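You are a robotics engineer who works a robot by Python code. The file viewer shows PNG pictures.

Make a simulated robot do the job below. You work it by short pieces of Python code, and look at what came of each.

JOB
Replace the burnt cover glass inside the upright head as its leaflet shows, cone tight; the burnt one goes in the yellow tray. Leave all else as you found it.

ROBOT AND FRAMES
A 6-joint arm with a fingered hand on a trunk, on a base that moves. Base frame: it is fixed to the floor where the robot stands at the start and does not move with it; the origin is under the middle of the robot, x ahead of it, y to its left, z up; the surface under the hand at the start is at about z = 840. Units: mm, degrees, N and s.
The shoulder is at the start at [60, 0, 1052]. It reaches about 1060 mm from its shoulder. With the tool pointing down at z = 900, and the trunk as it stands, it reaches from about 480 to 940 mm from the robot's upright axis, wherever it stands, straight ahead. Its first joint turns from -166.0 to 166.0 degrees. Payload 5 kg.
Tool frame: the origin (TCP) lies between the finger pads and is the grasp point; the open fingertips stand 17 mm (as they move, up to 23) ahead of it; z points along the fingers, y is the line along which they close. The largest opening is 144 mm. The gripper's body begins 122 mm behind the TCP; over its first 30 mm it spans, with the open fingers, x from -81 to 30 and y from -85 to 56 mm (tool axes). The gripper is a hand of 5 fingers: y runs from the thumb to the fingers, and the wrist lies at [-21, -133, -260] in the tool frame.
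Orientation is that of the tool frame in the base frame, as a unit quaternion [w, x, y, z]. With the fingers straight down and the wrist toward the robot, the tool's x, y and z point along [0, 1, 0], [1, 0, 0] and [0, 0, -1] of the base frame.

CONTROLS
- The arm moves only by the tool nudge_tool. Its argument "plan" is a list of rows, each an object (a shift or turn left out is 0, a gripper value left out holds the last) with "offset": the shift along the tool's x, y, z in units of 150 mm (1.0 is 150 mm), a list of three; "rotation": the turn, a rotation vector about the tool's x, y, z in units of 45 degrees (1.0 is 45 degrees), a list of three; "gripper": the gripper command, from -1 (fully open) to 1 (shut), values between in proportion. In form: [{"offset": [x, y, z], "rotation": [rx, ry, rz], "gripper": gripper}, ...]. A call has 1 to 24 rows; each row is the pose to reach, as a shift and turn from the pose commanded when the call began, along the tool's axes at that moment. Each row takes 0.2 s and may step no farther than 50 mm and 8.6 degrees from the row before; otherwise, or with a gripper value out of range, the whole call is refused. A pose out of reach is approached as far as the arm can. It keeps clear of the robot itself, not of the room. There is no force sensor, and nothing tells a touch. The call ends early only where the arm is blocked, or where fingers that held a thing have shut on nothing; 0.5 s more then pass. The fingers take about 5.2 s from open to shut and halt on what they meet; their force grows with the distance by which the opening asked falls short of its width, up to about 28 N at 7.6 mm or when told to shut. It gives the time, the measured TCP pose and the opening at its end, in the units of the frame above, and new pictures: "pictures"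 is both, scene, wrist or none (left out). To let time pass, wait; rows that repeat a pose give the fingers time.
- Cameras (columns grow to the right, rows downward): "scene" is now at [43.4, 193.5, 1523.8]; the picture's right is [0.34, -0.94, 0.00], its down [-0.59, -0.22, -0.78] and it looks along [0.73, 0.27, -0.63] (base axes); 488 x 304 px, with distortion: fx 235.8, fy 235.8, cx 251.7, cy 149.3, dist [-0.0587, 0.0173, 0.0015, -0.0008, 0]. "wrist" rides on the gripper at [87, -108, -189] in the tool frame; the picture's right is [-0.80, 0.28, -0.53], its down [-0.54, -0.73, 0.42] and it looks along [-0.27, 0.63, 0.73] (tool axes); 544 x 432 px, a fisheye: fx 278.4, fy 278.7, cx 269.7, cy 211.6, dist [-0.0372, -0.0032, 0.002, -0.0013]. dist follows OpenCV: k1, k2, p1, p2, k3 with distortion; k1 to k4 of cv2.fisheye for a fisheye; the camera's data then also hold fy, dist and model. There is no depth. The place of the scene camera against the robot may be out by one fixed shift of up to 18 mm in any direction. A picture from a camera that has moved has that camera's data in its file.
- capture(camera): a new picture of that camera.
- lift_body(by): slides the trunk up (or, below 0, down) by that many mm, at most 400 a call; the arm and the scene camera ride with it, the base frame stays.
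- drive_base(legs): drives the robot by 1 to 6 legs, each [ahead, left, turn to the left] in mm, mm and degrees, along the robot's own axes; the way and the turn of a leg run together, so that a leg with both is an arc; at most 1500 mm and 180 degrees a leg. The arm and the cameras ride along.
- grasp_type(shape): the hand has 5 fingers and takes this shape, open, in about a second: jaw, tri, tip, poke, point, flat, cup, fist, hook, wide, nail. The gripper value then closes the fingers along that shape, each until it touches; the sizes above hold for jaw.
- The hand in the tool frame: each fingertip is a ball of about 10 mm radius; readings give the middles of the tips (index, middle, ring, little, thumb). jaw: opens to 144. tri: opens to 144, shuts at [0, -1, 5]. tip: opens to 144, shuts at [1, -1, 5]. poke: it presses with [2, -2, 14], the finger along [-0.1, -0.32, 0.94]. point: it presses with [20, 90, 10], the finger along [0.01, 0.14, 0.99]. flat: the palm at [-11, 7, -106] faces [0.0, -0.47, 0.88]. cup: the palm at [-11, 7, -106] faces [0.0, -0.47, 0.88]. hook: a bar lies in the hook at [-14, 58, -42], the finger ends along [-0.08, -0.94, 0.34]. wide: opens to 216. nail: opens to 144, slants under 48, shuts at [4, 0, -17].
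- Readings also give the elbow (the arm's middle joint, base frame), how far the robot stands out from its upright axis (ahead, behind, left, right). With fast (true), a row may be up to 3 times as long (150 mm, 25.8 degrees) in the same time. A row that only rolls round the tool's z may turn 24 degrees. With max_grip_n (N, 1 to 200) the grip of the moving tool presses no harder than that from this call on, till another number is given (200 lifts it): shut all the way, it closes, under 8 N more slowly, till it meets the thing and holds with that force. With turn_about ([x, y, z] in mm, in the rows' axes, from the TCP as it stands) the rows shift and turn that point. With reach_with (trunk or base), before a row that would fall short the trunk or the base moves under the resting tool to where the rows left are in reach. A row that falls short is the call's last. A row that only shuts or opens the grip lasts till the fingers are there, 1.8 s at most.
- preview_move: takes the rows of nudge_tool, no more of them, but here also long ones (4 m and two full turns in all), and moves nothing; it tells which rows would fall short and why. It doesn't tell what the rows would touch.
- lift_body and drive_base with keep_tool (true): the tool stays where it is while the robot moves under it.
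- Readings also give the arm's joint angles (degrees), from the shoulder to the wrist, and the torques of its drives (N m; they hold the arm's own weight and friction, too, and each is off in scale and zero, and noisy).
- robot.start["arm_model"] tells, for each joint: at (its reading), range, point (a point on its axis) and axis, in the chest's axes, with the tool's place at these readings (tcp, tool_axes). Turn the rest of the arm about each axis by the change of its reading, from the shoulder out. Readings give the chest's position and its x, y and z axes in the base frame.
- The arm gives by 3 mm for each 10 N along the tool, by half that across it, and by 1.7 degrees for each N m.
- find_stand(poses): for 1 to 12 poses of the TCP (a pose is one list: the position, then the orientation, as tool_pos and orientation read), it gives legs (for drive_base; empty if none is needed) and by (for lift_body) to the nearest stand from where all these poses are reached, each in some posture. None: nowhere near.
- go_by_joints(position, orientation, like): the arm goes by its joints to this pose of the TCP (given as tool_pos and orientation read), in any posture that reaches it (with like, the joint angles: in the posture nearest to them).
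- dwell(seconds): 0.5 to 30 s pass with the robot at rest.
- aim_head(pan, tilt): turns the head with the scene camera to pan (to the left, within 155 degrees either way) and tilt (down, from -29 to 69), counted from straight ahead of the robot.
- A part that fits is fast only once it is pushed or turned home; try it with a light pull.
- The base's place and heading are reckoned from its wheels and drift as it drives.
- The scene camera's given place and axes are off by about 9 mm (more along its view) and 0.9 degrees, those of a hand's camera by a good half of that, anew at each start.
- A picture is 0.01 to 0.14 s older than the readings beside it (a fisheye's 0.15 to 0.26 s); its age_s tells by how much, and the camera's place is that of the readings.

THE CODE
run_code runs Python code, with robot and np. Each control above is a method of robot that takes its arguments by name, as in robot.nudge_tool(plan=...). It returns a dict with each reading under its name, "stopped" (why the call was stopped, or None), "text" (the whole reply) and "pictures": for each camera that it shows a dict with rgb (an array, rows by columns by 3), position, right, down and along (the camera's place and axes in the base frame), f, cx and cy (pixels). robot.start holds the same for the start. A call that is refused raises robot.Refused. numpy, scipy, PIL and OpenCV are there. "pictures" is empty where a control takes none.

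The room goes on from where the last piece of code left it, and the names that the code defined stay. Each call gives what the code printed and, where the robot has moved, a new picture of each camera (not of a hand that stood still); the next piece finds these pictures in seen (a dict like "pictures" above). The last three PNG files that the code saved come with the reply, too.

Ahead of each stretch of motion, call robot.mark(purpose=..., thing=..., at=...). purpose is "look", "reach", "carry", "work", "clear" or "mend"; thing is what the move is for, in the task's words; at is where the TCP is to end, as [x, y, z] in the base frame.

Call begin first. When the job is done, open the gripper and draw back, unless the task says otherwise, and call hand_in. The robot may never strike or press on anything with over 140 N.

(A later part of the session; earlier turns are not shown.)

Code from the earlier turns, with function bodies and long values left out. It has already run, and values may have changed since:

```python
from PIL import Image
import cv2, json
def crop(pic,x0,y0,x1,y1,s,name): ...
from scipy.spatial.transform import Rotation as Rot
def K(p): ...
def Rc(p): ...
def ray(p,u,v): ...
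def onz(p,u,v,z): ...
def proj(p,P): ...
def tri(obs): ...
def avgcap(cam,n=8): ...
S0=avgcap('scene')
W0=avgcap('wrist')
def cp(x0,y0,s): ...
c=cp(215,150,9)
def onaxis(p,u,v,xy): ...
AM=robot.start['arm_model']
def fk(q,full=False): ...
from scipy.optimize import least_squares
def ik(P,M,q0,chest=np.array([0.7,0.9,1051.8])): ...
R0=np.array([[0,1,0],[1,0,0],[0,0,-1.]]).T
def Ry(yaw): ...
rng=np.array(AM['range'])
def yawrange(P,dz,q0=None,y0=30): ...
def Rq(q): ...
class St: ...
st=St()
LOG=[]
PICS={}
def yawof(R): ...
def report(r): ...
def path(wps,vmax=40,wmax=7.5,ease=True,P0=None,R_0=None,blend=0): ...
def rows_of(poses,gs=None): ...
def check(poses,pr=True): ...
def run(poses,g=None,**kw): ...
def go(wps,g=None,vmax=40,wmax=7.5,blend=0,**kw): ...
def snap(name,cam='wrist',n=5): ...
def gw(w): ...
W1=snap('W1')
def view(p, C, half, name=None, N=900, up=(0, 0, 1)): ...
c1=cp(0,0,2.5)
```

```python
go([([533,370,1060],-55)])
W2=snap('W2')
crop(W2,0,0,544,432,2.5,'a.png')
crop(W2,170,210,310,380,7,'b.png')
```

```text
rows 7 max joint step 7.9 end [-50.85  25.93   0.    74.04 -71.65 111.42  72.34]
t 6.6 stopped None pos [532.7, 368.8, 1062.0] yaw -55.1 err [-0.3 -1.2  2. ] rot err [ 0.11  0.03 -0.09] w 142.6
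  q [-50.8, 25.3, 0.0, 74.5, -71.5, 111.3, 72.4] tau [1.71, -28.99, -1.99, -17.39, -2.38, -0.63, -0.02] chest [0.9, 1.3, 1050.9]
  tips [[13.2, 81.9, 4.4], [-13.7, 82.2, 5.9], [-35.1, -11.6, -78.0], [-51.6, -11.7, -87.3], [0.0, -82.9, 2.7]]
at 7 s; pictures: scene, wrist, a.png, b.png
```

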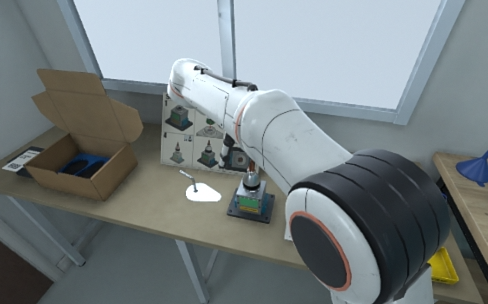

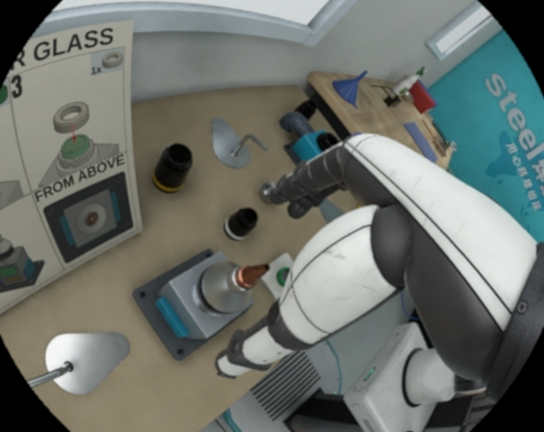

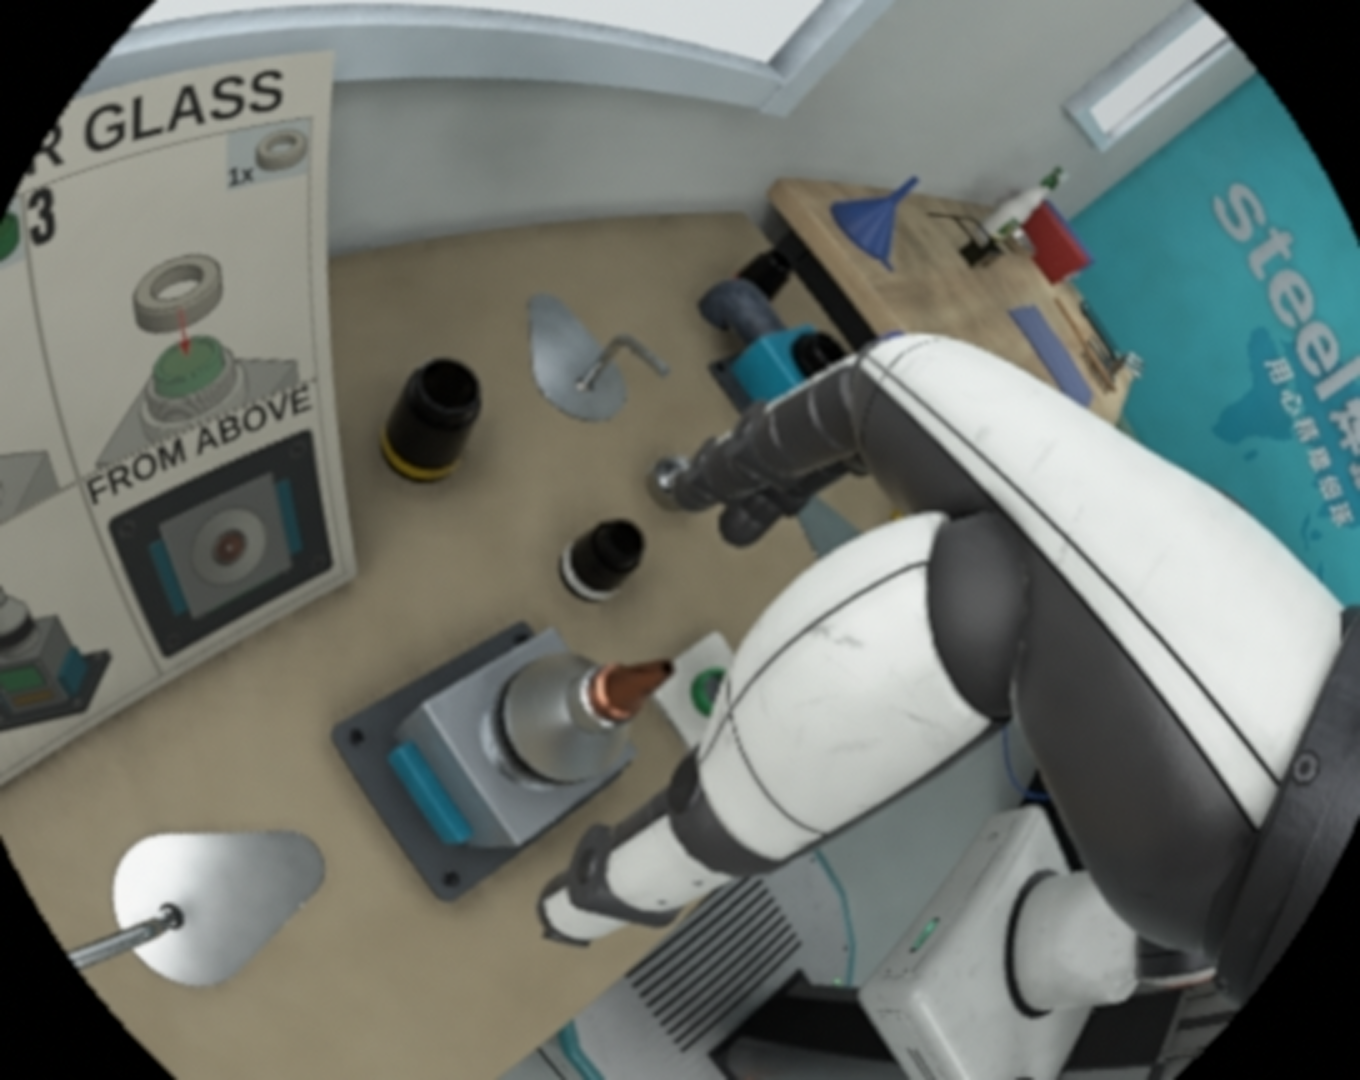

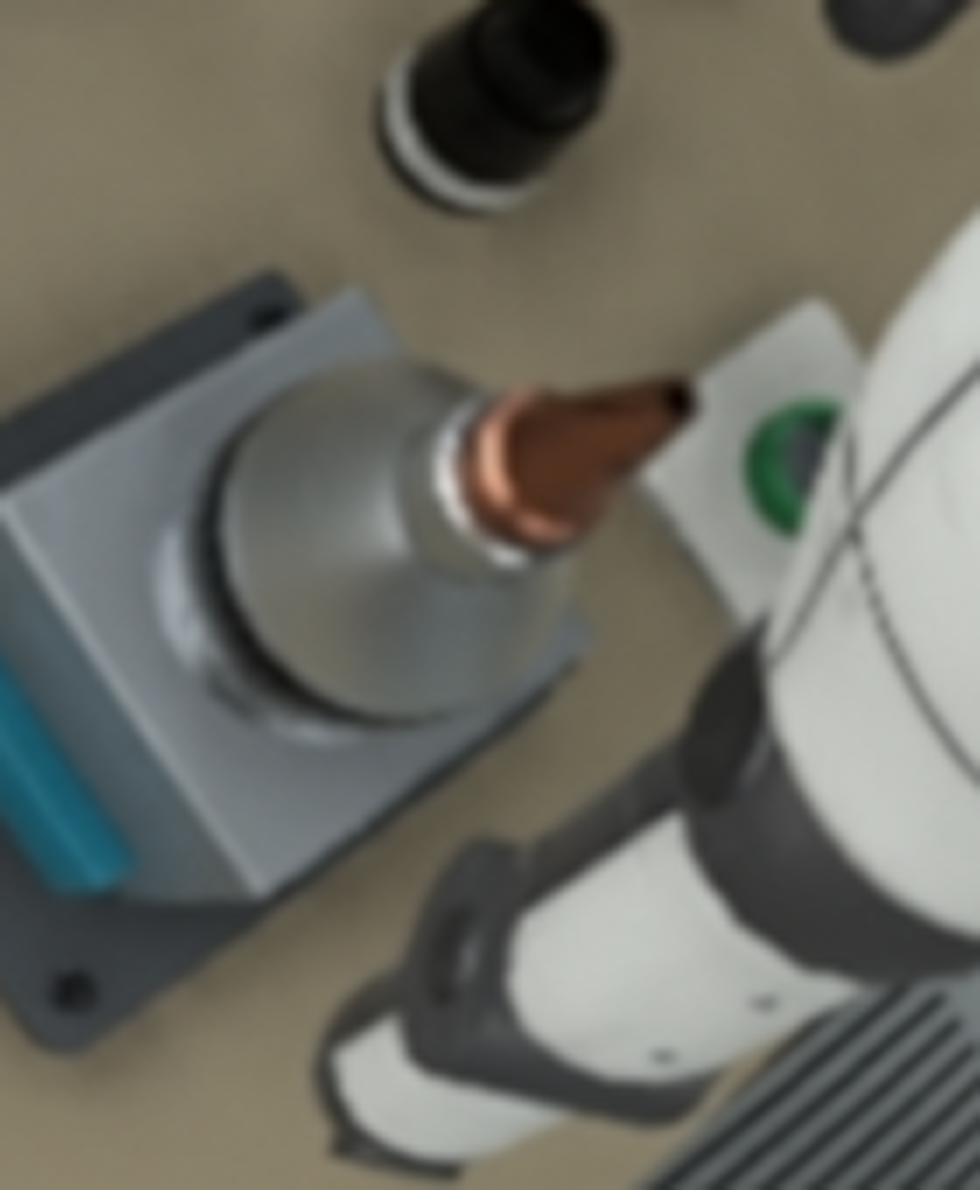

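```python
PICS['W0']=W0; W0['tP']=np.array(robot.start['tool_pos']);W0['tR']=Rq(robot.start['orientation']);W0['cP']=W0['tP'].copy();W0['cR']=R0.copy()
def blob(p,u,v,r=4):
    g=p['rgb'].astype(float).mean(2)
    x0,y0=int(round(u)),int(round(v));yy,xx=np.mgrid[y0-r:y0+r+1,x0-r:x0+r+1];z=g[yy,xx];m=np.hypot(xx-u,yy-v)<=r+.3
    def f(a): return (a[2]-a[3]*np.exp(-((xx-a[0])**2+(yy-a[1])**2)/(2*a[4]**2))-z)[m]
    s=least_squares(f,[u,v,z.max(),z.max()-z.min(),r/2.5],loss='soft_l1',f_scale=3);return s.x[:2]
def sheet(items,name,h=10,s=12):
    tiles=[]
    for lab,p,(u,v) in items:
        M=np.array([[1/s,0,u-h],[0,1/s,v-h]]);t=cv2.warpAffine(p['rgb'],M,(2*h*s,2*h*s),flags=cv2.INTER_CUBIC|cv2.WARP_INVERSE_MAP)
        t=np.clip((t/255.)**.8*255,0,255).astype(np.uint8)
        cv2.drawMarker(t,(h*s,h*s),(255,0,0),cv2.MARKER_CROSS,10,1);cv2.putText(t,lab,(3,14),0,.5,(255,255,0),1);tiles.append(t)
    n=6
    while len(tiles)%n: tiles.append(tiles[0]*0)
    Image.fromarray(np.vstack([np.hstack(tiles[i:i+n]) for i in range(0,len(tiles),n)])).save(name)
a1=cp(80,200,9);a2=cp(170,210,7);a0=cp(0,0,4)
OBS={}
def add(pn,n,uv): OBS[(pn,n)]=np.array(uv,float)
add('W1','hFL',blob(W1,*a1(150,775)));add('W1','hFR',blob(W1,*a1(828,988)));add('W1','hBL',blob(W1,*a1(298,272)));add('W1','hBR',a1(925,492));add('W1','tip',a1(801,155))
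add('W1','cBL',a1(432,160));add('W1','cBR',a1(927,343));add('W1','cFL',a1(281,655));add('W1','cFR',a1(828,826))
add('W2','hFL',blob(W2,*a2(73,991)));add('W2','hBL',blob(W2,*c1(356,737)));add('W2','tip',a2(679,397))
add('W2','cBL',a2(-4,497));add('W2','cBR',a2(358,284));add('W2','cFL',a2(256,899));add('W2','cFR',a2(595,642))
add('W0','hFR',blob(W0,*a0(40,792),3));add('W0','hBR',blob(W0,*a0(148,645),3))
add('W0','lc',a0(118,342));add('W1','lc',c1(317,386));add('W2','lc',c1(230,545))
add('W0','lBR',a0(160,452));add('W1','lBR',c1(377,475));add('W2','lBR',c1(333,566))
add('W0','lTR',a0(207,290));add('W1','lTR',c1(421,350));add('W2','lTR',c1(312,429))
add('W0','lTL',a0(93,235));add('W1','lTL',c1(260,294));add('W2','lTL',c1(108,519))
add('W0','lBL',a0(46,386));add('W1','lBL',c1(225,421));add('W2','lBL',c1(167,658))
add('W0','pBL',a0(163,821));add('W1','pBL',c1(530,759));add('W2','pBL',a2(818,293))
add('W1','ltop',c1(574,96));add('W2','ltop',c1(334,51))
sheet([(k[0]+k[1],PICS[k[0]],v) for k,v in OBS.items()],'a.png')
for n in sorted(set(k[1] for k in OBS)):
    o=[(PICS[k[0]],*v) for k,v in OBS.items() if k[1]==n]
    if len(o)>1: print(n,*tri(o))
```

```text
cBL [572.   412.67 938.26] [array([ 0.06, -0.03]), array([-0.02,  0.08])]
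cBR [579.76 330.19 935.99] [array([-0.11,  0.07]), array([ 0.04, -0.14])]
cFL [493.37 405.87 935.12] [array([-0.26,  0.11]), array([ 0.08, -0.31])]
cFR [500.95 323.28 936.76] [array([-0.52,  0.28]), array([ 0.17, -0.58])]
hBL [578.32 433.52 854.19] [array([-0.16,  0.07]), array([ 0.06, -0.2 ])]
hBR [590.86 308.45 851.23] [array([-0.05,  0.14]), array([ 0.07, -0.11])]
hFL [482.91 424.91 851.56] [array([-0.13,  0.05]), array([ 0.04, -0.15])]
hFR [495.64 300.06 852.3 ] [array([ 0.15, -0.48]), array([-0.23,  0.36])]
lBL [659.92 523.15 857.78] [array([-0.56,  0.24]), array([0.8 , 0.42]), array([-0.9 , -0.71])]
lBR [676.74 403.52 857.1 ] [array([-0.42,  0.47]), array([-0.02, -0.13]), array([-0.06, -0.85])]
lTL [708.17 530.12 939.64] [array([-0.3 ,  0.04]), array([0.63, 0.49]), array([-0.76, -0.39])]
lTR [721.18 411.29 943.6 ] [array([-0.15, -0.23]), array([-0.03,  1.07]), array([-0.42, -1.  ])]
lc [691.09 467.12 899.77] [array([ 0.1 , -0.41]), array([0.27, 0.7 ]), array([-0.45,  0.15])]
ltop [ 813.61  409.91 1107.49] [array([-0.95,  0.97]), array([ 0.68, -1.76])]
pBL [525.13 222.56 889.98] [array([-1.33, -5.79]), array([16.71,  0.48]), array([-8.52, 12.17])]
tip [ 536.1   367.71 1057.97] [array([ 0.2 , -0.11]), array([-0.07,  0.24])]
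at 7 s; pictures: a.png
```

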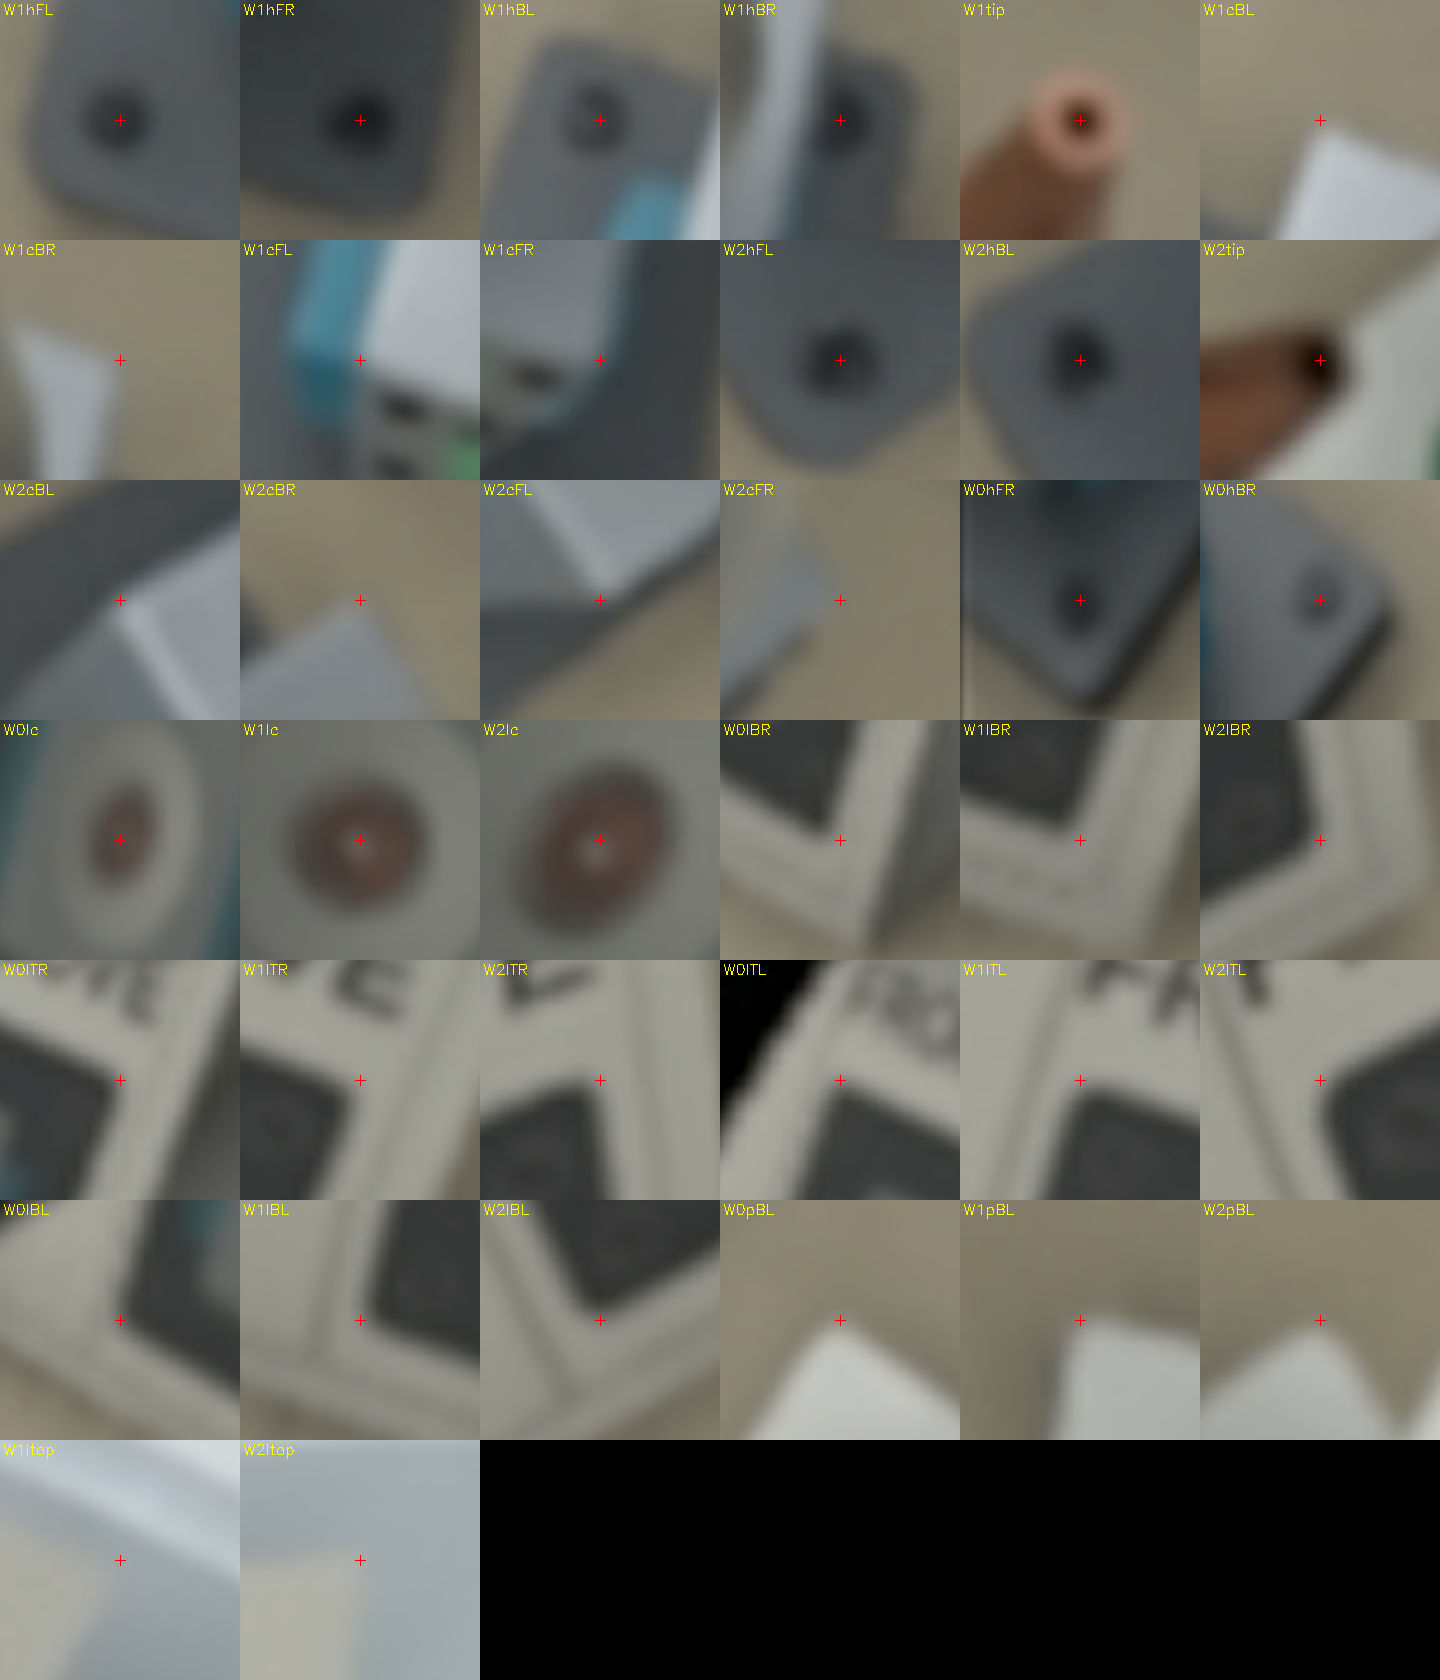

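```python
OBS[('W2','pBR')]=OBS.pop(('W2','pBL')); add('W1','pBR',c1(633,781)); add('W0','pBR',a0(283,908))
HE_t=np.array([87,-108,-189.]); 
HE_R=Rot.from_matrix([PICS[k]['tR'].T@Rc(PICS[k]) for k in ('W0','W1','W2')]).mean().as_matrix()
def withpose(p,o,R):
    q=dict(p);q['position']=o;q['right'],q['down'],q['along']=R.T;return q
CAL={'he':np.zeros(6)}; ADJ={}; PTS={}
def corr(p,he=None,d=np.zeros(6)):
    he=CAL['he'] if he is None else he
    R=Rc(p); T=R@HE_R.T; P=np.array(p['position'])-T@HE_t
    # average of camera reading and tool reading
    T=Rot.from_matrix([T,p['tR']]).mean().as_matrix(); P=(P+p['tP'])/2
    T=Rot.from_rotvec(np.radians(d[3:])).as_matrix()@T;P=P+d[:3]
    q=withpose(p,P+T@(HE_t+he[:3]),T@Rot.from_rotvec(np.radians(he[3:])).as_matrix()@HE_R);q['aP']=P;q['aR']=T;return q
def BA(pr=True):
    names=sorted(n for n in set(k[1] for k in OBS) if sum(k[1]==n for k in OBS)>1); pn=sorted(set(k[0] for k in OBS))
    X0=np.array([tri([(PICS[k[0]],*v) for k,v in OBS.items() if k[1]==n])[0] for n in names])
    def f(x):
        he=x[:6];D=x[6:6+6*len(pn)].reshape(-1,6);X=x[6+6*len(pn):].reshape(-1,3);res=[he[:3]/3.,he[3:]/.35,(D[:,:3]/.5).ravel(),(D[:,3:]/.12).ravel()]
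        for i,a in enumerate(pn):
            q=corr(PICS[a],he,D[i]);ks=[j for j,n in enumerate(names) if (a,n) in OBS]
            w=np.array([.3 if names[j][0] in 'ht' else .6 for j in ks])[:,None]
            res.append(((proj(q,X[ks])-np.array([OBS[(a,names[j])] for j in ks]))/w).ravel())
        G=dict(zip(names,X))
        H=np.array([G['h'+s] for s in('FL','FR','BR','BL')]);C=np.array([G['c'+s] for s in('FL','FR','BR','BL')])
        res+=[(H[:,2]-H[:,2].mean())/.1,(C[:,2]-C[:,2].mean())/.1,(H.mean(0)-C.mean(0))[:2]/.2,(H.mean(0)-G['tip'])[:2]/.2,(H[0]+H[2]-H[1]-H[3])/.1,(C[0]+C[2]-C[1]-C[3])/.1]
        return np.concatenate(res)
    s=least_squares(f,np.r_[np.zeros(6+6*len(pn)),X0.ravel()],loss='soft_l1',f_scale=2)
    sd=np.sqrt(np.diag(np.linalg.inv(s.jac.T@s.jac)));x=s.x
    CAL['he']=x[:6]
    for i,a in enumerate(pn): ADJ[a]=corr(PICS[a],x[:6],x[6+6*i:12+6*i]); pr and print(a,x[6+6*i:12+6*i])
    PTS.update(zip(names,x[6+6*len(pn):].reshape(-1,3)))
    print('he',x[:6],'sd',sd[:6],'rms',np.sqrt(np.mean(s.fun**2)))
    if pr:
        for n,e in zip(names,sd[6+6*len(pn):].reshape(-1,3)): print(n,PTS[n],e)
BA()
AX=PTS['tip'][:2].copy()
def circ(xy,z,r,n=72): t=np.linspace(0,2*np.pi,n,endpoint=False);return np.c_[xy[0]+r*np.cos(t),xy[1]+r*np.sin(t),np.full(n,z)]
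COL=[(255,0,0),(0,255,0),(0,160,255),(255,255,0),(255,0,255),(0,255,255)]
def over(p,C,half,curves,name=None,N=900,gam=.8):
    im,to,fr=view(p,C,half,None,N);im=((im/255.)**gam*255).astype(np.uint8)
    for i,cv in enumerate(curves):
        for u,v in to(cv): cv2.circle(im,(int(round(u)),int(round(v))),1,COL[i%6],-1)
    if name: Image.fromarray(im).save(name)
    return im
cs=[circ(AX,972,29),circ(AX,952,28),circ(AX,936.5,27)]
Image.fromarray(np.hstack([over(ADJ[k],[*AX,975],60,cs,N=750) for k in('W1','W2')])).save('a.png')
# scene camera resection
SO={'tip':c(330,85),'hFL':c(136,546),'hFR':c(462,612),'hBR':c(510,415),'cFL':c(188,398),'cFR':c(418,440),'cBR':c(460,280),'lc':c(225,87),'pBL':c(650,597),'pBR':c(868,636),'lBL':c(86,175),'ltop':cp(155,85,9)(992,147)}
def resect(p,SO):
    def mk(x): return withpose(p,np.array(p['position'])+x[:3],Rot.from_rotvec(np.radians(x[3:])).as_matrix()@Rc(p))
    s=least_squares(lambda x:np.r_[x[:3]/9,x[3:]/.7,((proj(mk(x),[PTS[n] for n in SO])-np.array(list(SO.values())))/.4).ravel()],np.zeros(6));print(s.x,s.fun);return mk(s.x)
SA=resect(S0,SO)
over(SA,[*AX,985],80,cs,'b.png')
```

```text
W0 [-0.08 -0.05  0.13  0.06 -0.01  0.04]
W1 [ 0.22  0.06 -0.4   0.01  0.09 -0.07]
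W2 [-0.13 -0.01  0.25 -0.04 -0.01  0.05]
he [-2.46  1.86 -0.02  0.24  0.22 -0.15] sd [1.5  2.04 3.   0.17 0.12 0.2 ] rms 0.4974421600229102
cBL [571.53 410.96 937.03] [1.35 1.33 3.53]
cBR [579.02 328.66 937.02] [1.25 1.21 3.53]
cFL [492.8  404.17 937.03] [1.56 1.44 3.53]
cFR [500.29 321.86 937.02] [1.48 1.33 3.53]
hBL [577.6  432.56 854.07] [1.34 1.3  3.6 ]
hBR [589.05 308.5  854.06] [1.17 1.13 3.6 ]
hFL [482.52 424.03 854.07] [1.58 1.44 3.6 ]
hFR [493.99 299.96 854.07] [1.4  1.29 3.6 ]
lBL [656.87 521.69 862.2 ] [1.82 1.76 4.62]
lBR [674.64 403.19 859.28] [1.57 1.35 4.23]
lTL [705.23 528.32 943.1 ] [2.06 1.78 4.31]
lTR [718.62 410.59 946.07] [1.65 1.36 3.87]
lc [689.12 466.07 902.6 ] [1.8  1.48 4.29]
ltop [ 816.03  407.73 1105.57] [3.97 1.62 3.71]
pBL [527.83 234.99 847.62] [1.64 1.49 4.  ]
pBR [534.65 155.88 848.05] [1.55 1.5  3.68]
tip [ 535.69  366.21 1059.35] [1.3  1.2  3.26]
[-3.41  2.64 -3.21 -0.   -0.16 -1.23] [-0.38  0.29 -0.36 -0.   -0.22 -1.75 -0.49  0.08  0.8   0.32 -0.04  0.12 -0.74  0.38  0.06 -0.32 -0.55  0.01  0.09 -0.29  0.49 -0.21  0.71 -0.05 -0.44  0.65
  0.47 -0.67 -0.22 -0.07]
at 7 s; pictures: a.png, b.png
```

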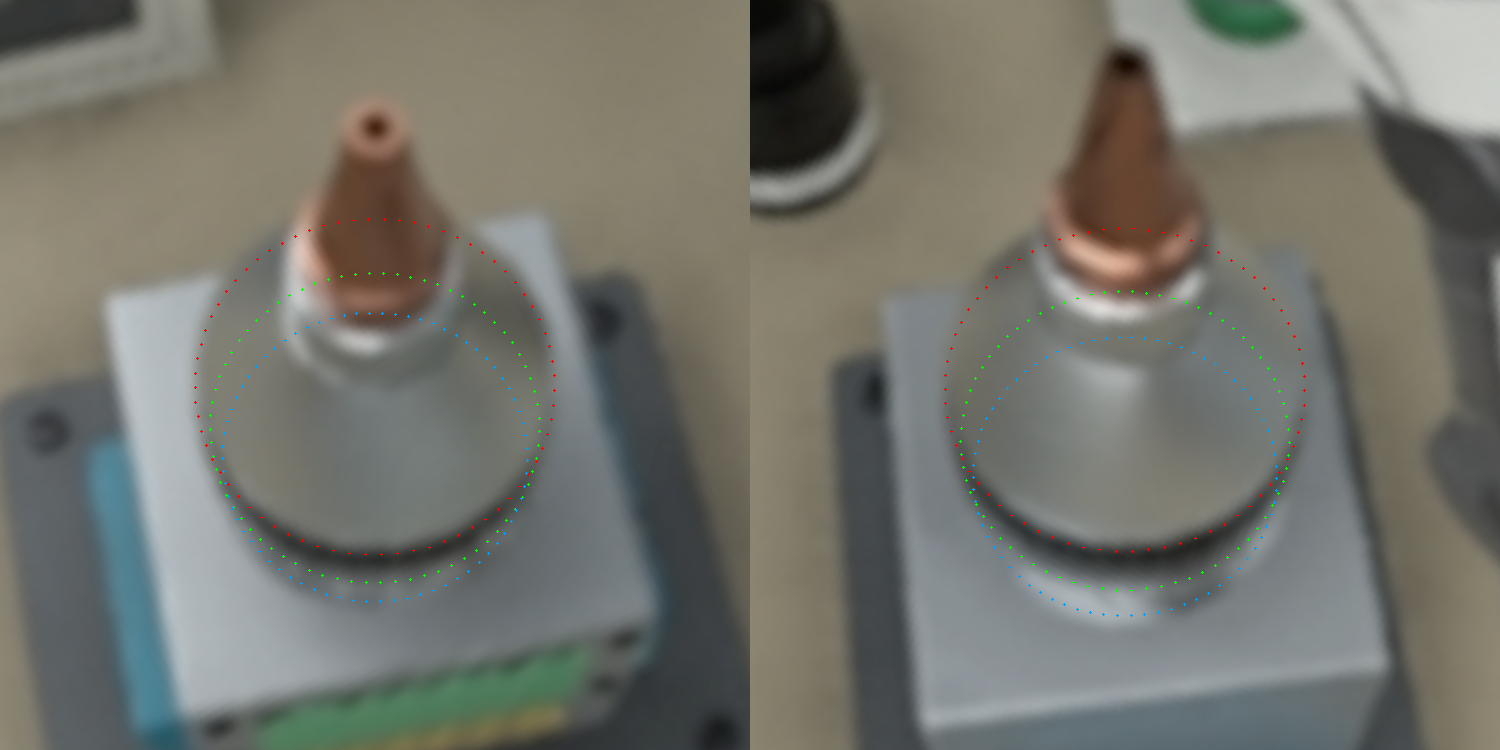

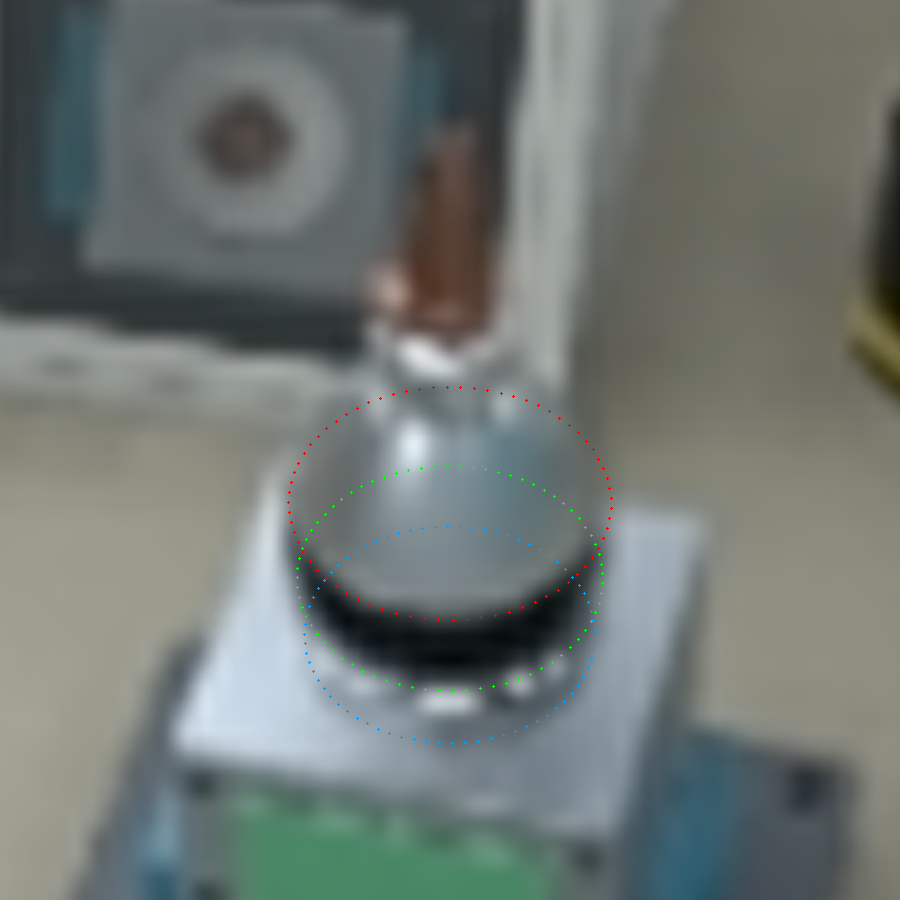

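```python
go([([*AX,971],-100)],g=gw(84))
W3=snap('W3')
crop(W3,0,0,544,432,2.5,'a.png')
over(corr(W3),[*AX,975],80,cs+[circ(AX,1059,3,12)],'b.png')
```

```text
rows 7 max joint step 5.3 end [-46.34  45.86   0.    54.95 -76.43 142.24  88.95]
t 8.7 stopped None pos [535.0, 365.8, 973.2] yaw -100.0 err [-0.69 -0.41  2.2 ] rot err [-0.02 -0.23  0.02] w 83.1
  q [-46.3, 45.0, 0.0, 56.0, -76.0, 141.5, 89.7] tau [2.34, -33.97, -2.17, -15.91, -1.46, -0.1, -0.02] chest [1.2, 1.5, 1050.9]
  tips [[11.5, 51.5, 6.2], [-11.6, 52.0, 5.9], [-35.0, -10.2, -78.0], [-50.9, -11.9, -87.9], [-0.4, -53.1, 3.7]]
at 9 s; pictures: scene, wrist, a.png, b.png
```

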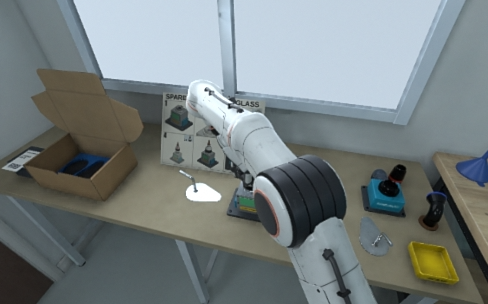

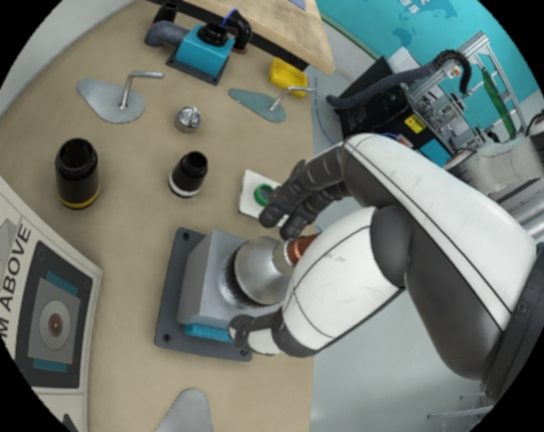

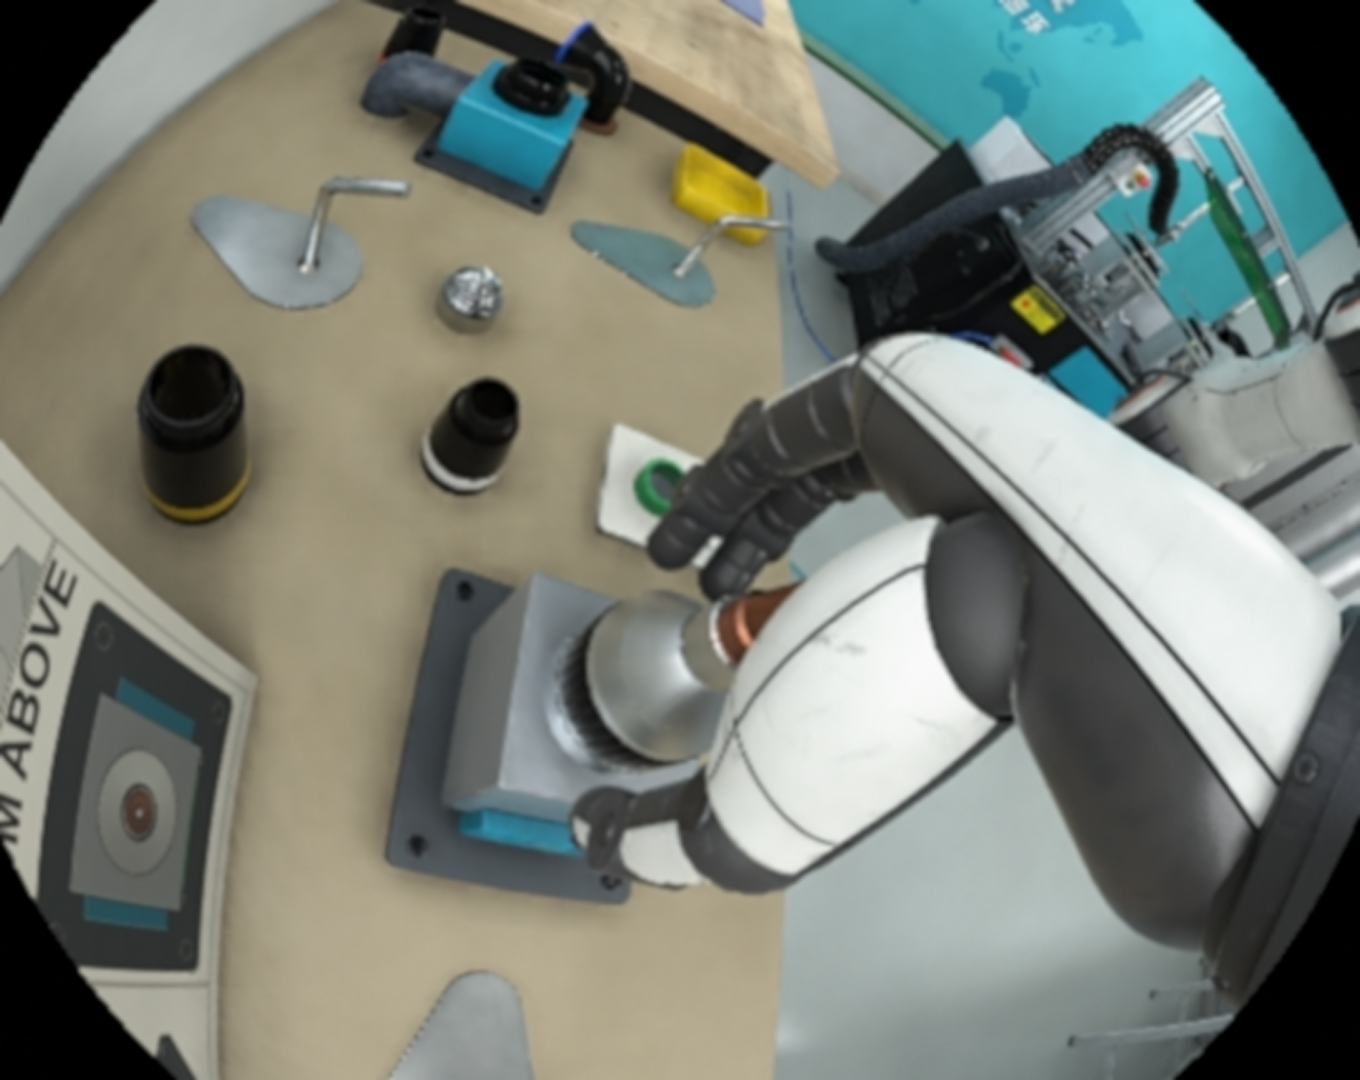

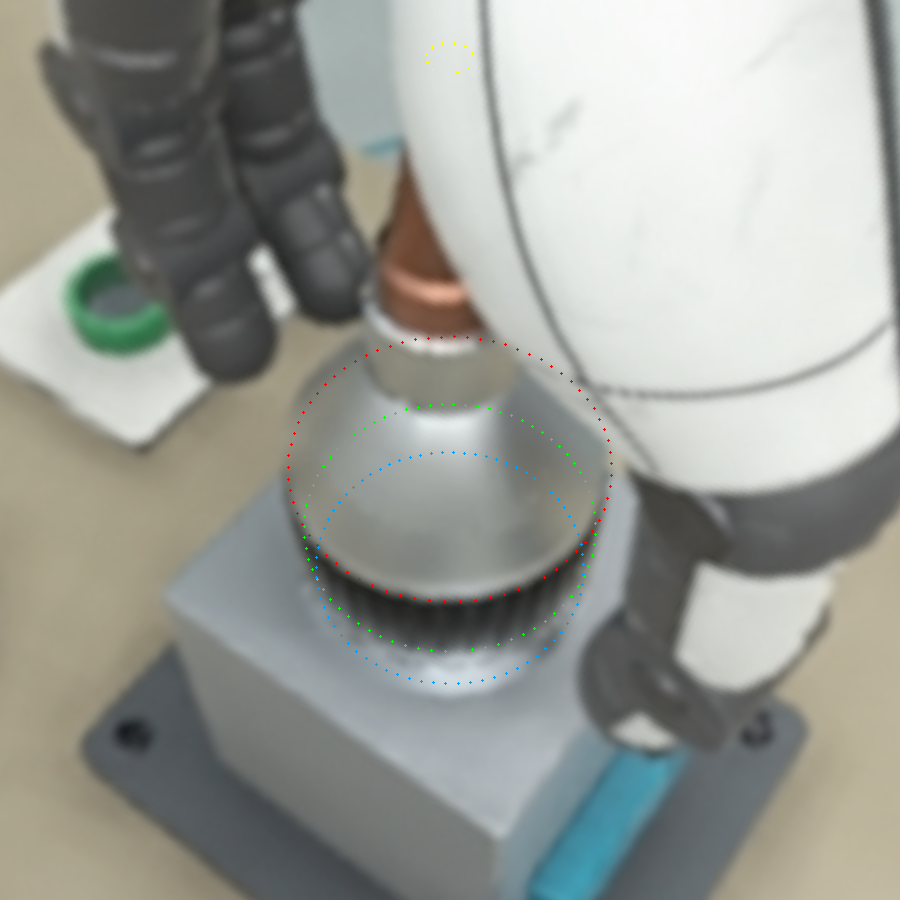

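```python
add('W3','hBL',blob(W3,*c1(418,845),5));add('W3','hBR',blob(W3,*c1(464,591),5))
add('W3','cBR',c1(535,571));add('W3','cBL',c1(498,789));add('W3','lc',c1(139,813));add('W3','pBL',c1(596,527));add('W3','pBR',c1(615,421))
add('W3','lBR',c1(234,699));add('W3','lTR',c1(96,598));add('W3','lBL',c1(200,972))
OBS[('W2','lc')]+=[-.35,.9];OBS[('W1','lc')]+=[0,.45];OBS[('W0','lc')]+=[.3,-.2]
sheet([(k[0]+k[1],PICS[k[0]],v) for k,v in OBS.items() if k[0]=='W3'],'a.png')
BA()
def balls(p,r=10):
    out=[]
    for i in (0,1,4):
        C=p['aP']+p['aR']@np.array(p['tips'][i]);a=C-p['position'];a/=np.linalg.norm(a);e=np.cross(a,[0,0,1]);e/=np.linalg.norm(e);f=np.cross(a,e)
        t=np.linspace(0,2*np.pi,40)[:,None];out.append(C+r*(np.cos(t)*e+np.sin(t)*f))
    return out
AX=PTS['tip'][:2].copy()
over(ADJ['W3'],[*AX,975],80,balls(ADJ['W3'])+[circ(AX,972,28.5),circ(AX,952,28.5)],'b.png',1100)
```

```text
W0 [-0.07 -0.03  0.15  0.08 -0.01  0.07]
W1 [ 0.12  0.01 -0.38  0.01  0.08 -0.06]
W2 [ 0.05 -0.02  0.29 -0.03 -0.04  0.04]
W3 [-0.1   0.04 -0.08  0.04  0.04 -0.04]
he [-3.01  3.06 -0.02  0.31  0.22 -0.17] sd [1.07 1.33 3.   0.16 0.11 0.18] rms 0.48986761654530225
cBL [571.61 410.53 937.67] [0.81 0.8  3.32]
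cBR [579.06 328.12 937.66] [0.72 0.7  3.32]
cFL [493.27 403.4  937.66] [0.92 0.92 3.32]
cFR [500.72 320.99 937.66] [0.85 0.81 3.32]
hBL [577.89 431.67 854.49] [0.79 0.79 3.39]
hBR [589.38 307.76 854.49] [0.63 0.62 3.39]
hFL [482.79 423.3  854.49] [0.93 0.89 3.39]
hFR [494.3  299.39 854.5 ] [0.78 0.74 3.39]
lBL [656.38 520.96 863.44] [1.18 1.31 4.07]
lBR [673.63 402.7  860.78] [1.03 0.89 3.93]
lTL [705.21 527.36 943.45] [1.89 1.43 4.13]
lTR [719.   409.75 946.15] [1.26 0.96 3.71]
lc [689.   465.5  901.97] [1.2  1.03 3.92]
ltop [ 815.13  407.02 1105.99] [3.88 1.43 3.63]
pBL [528.69 234.45 846.77] [0.94 0.97 3.52]
pBR [535.14 155.3  848.14] [0.95 1.05 3.49]
tip [ 536.01  365.5  1059.87] [0.71 0.66 3.17]
at 9 s; pictures: a.png, b.png
```

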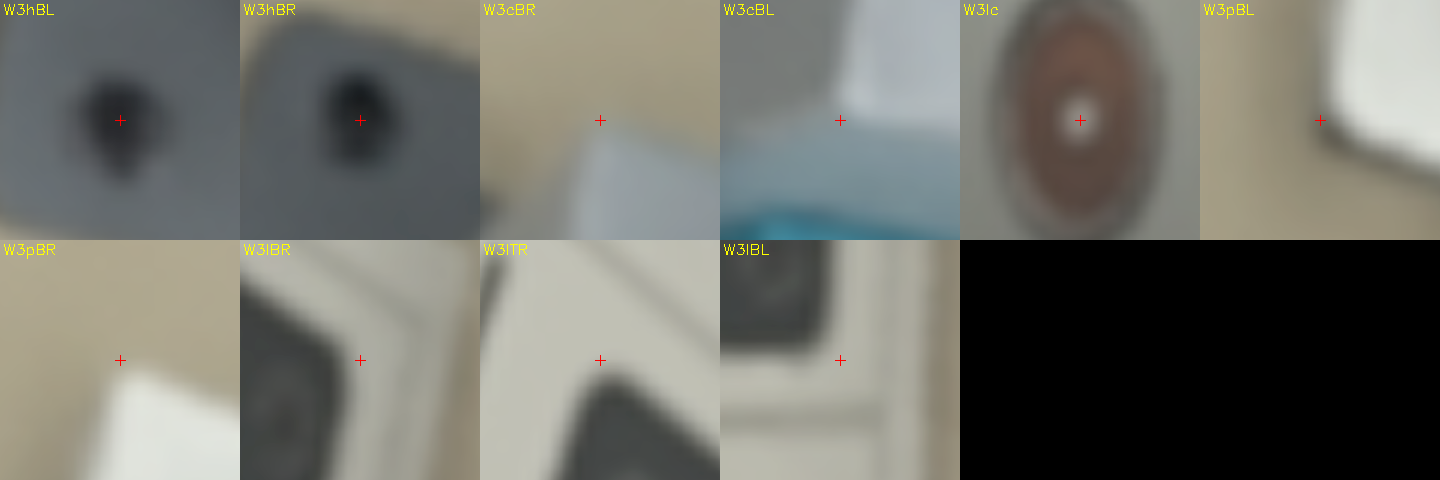

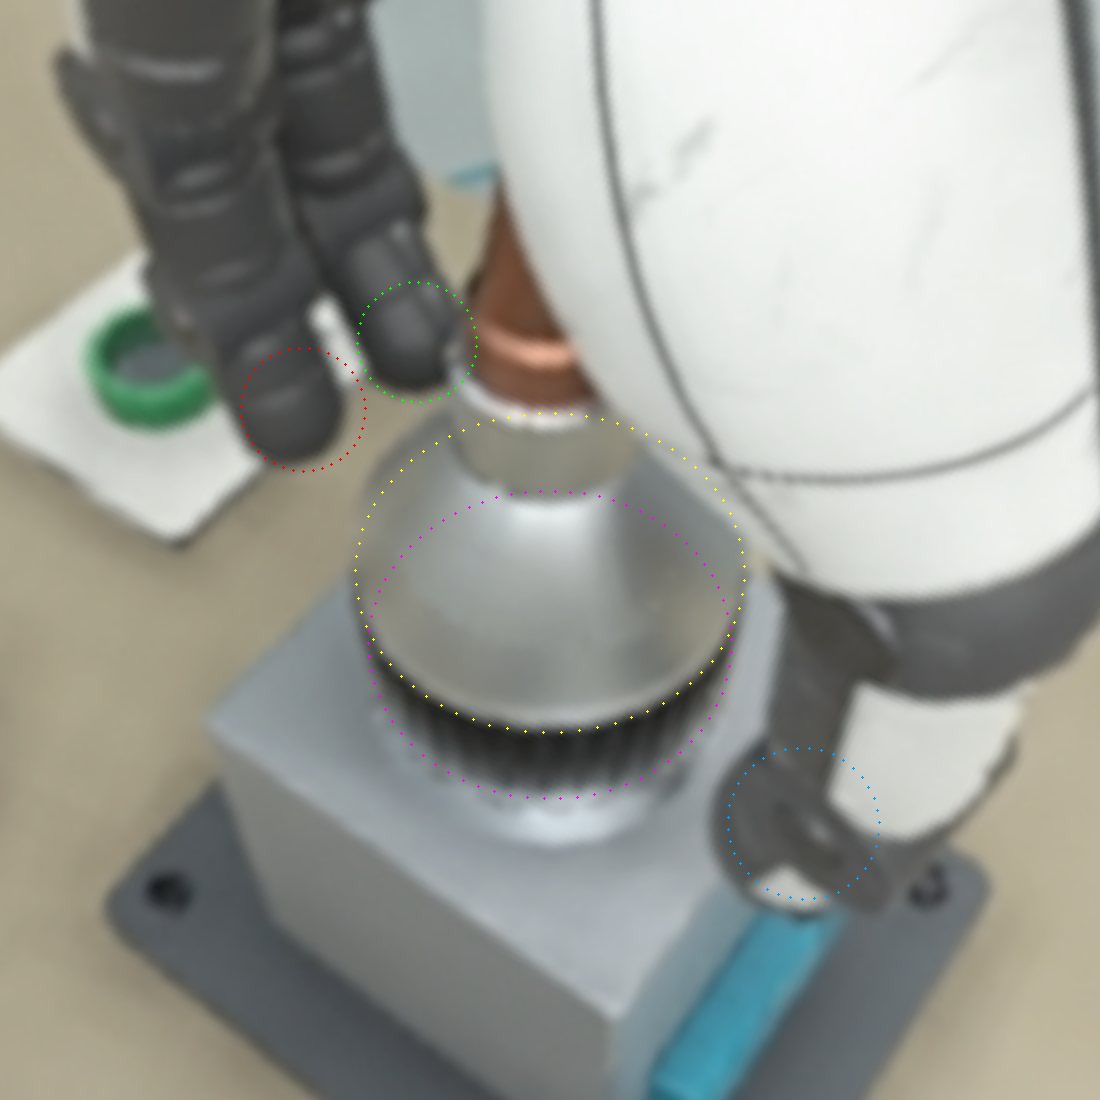

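```python
P=np.array([536.5,365.8,965.]);R=Ry(-100)
run([(P,R),(P,R)],g=[gw(76),1.])
W4=snap('W4');q=corr(W4)
over(q,[*AX,975],80,balls(q)+[circ(AX,972,28.5),circ(AX,952,28.5)],'b.png',1000)
```

```text
t 11.0 stopped None pos [536.0, 364.2, 967.1] yaw -100.0 err [-0.5 -1.6  2.1] rot err [-0.02 -0.23  0.02] w 45.4
  q [-46.2, 45.1, 0.0, 56.5, -74.8, 140.0, 90.9] tau [1.91, -33.31, -2.17, -16.29, -1.37, 0.06, -0.08] chest [1.2, 1.5, 1051.0]
  tips [[12.5, 30.8, 6.0], [-13.5, 32.6, 5.2], [-34.1, -9.8, -85.5], [-51.5, -10.0, -94.7], [-0.3, -37.1, 3.6]]
at 11 s; pictures: scene, wrist, b.png
```

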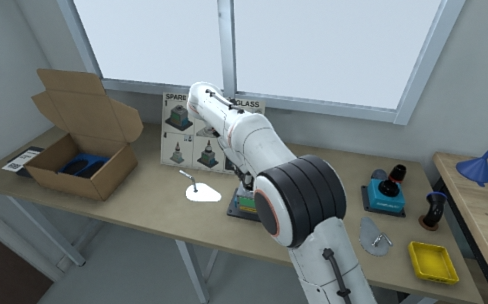

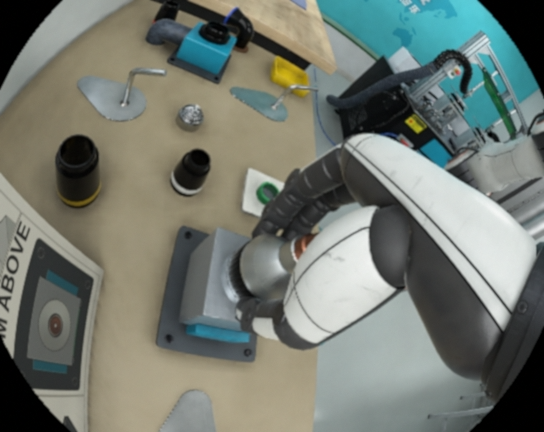

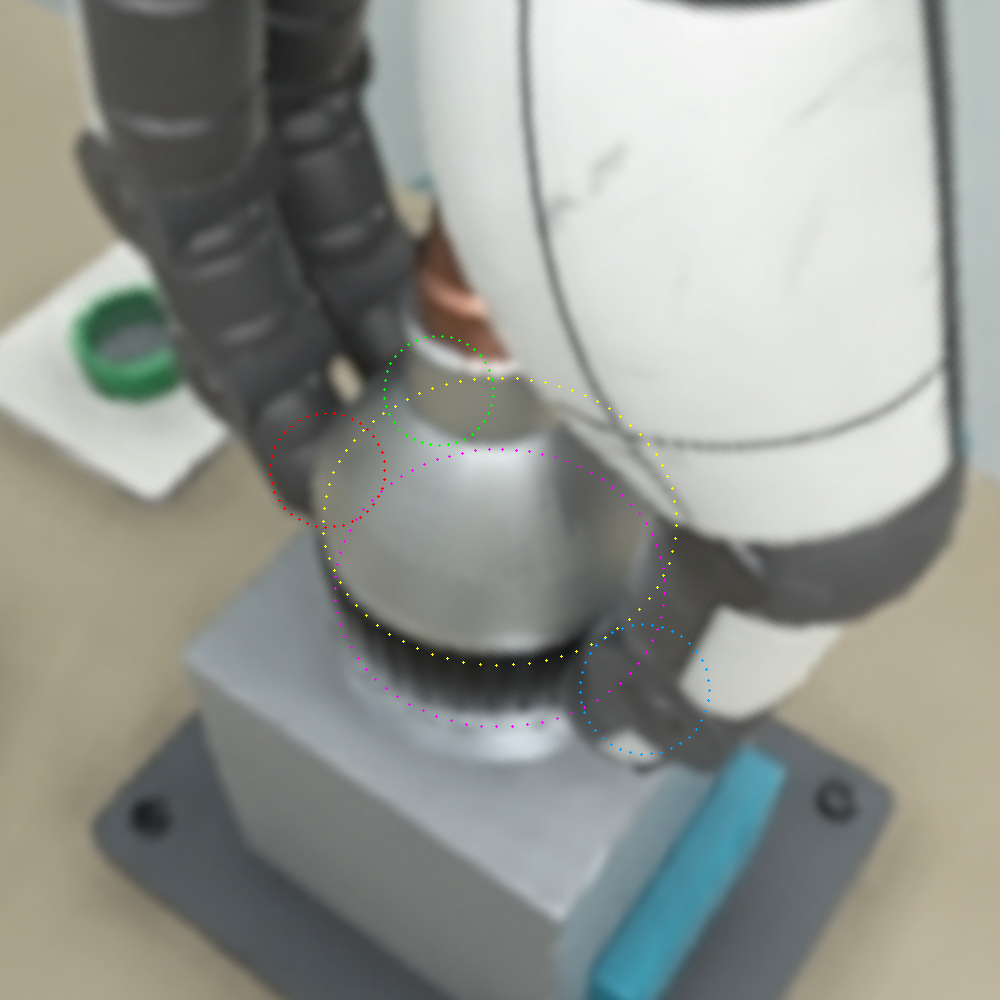

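```python
robot.mark(purpose='work',thing='cone: unscrew it',at=[536,365.6,967])
go([([536.3,365.8,965.8],-20)],wmax=8)
W5=snap('W5');q=corr(W5)
def headc():
    C=np.array([PTS['c'+s] for s in('FL','FR','BR','BL','FL')]);return np.vstack([np.linspace(C[i],C[i+1],20) for i in range(4)]+[circ(PTS['h'+s],PTS['h'+s][2],4,12) for s in('FL','FR','BR','BL')])
over(q,[*AX,975],80,balls(q)+[circ(AX,972,28.5),circ(AX,952,28.5),headc()],'b.png',1000)
```

```text
rows 11 max joint step 8.0 end [-48.68  16.35   0.   101.02 -60.47  65.48  73.46]
t 13.6 stopped None pos [535.6, 366.6, 967.3] yaw -19.7 err [-0.7  0.8  1.5] rot err [-0.23  0.12  0.3 ] w 44.1
  q [-48.6, 16.0, 0.0, 101.1, -60.4, 65.5, 72.9] tau [3.03, -25.54, -1.89, -15.95, -1.99, 0.28, -0.28] chest [1.0, 1.4, 1050.9]
  tips [[12.5, 30.8, 6.0], [-13.4, 31.6, 6.2], [-36.3, -6.8, -93.6], [-52.5, -7.5, -100.7], [1.0, -37.1, 4.4]]
at 14 s; pictures: scene, wrist, b.png
```

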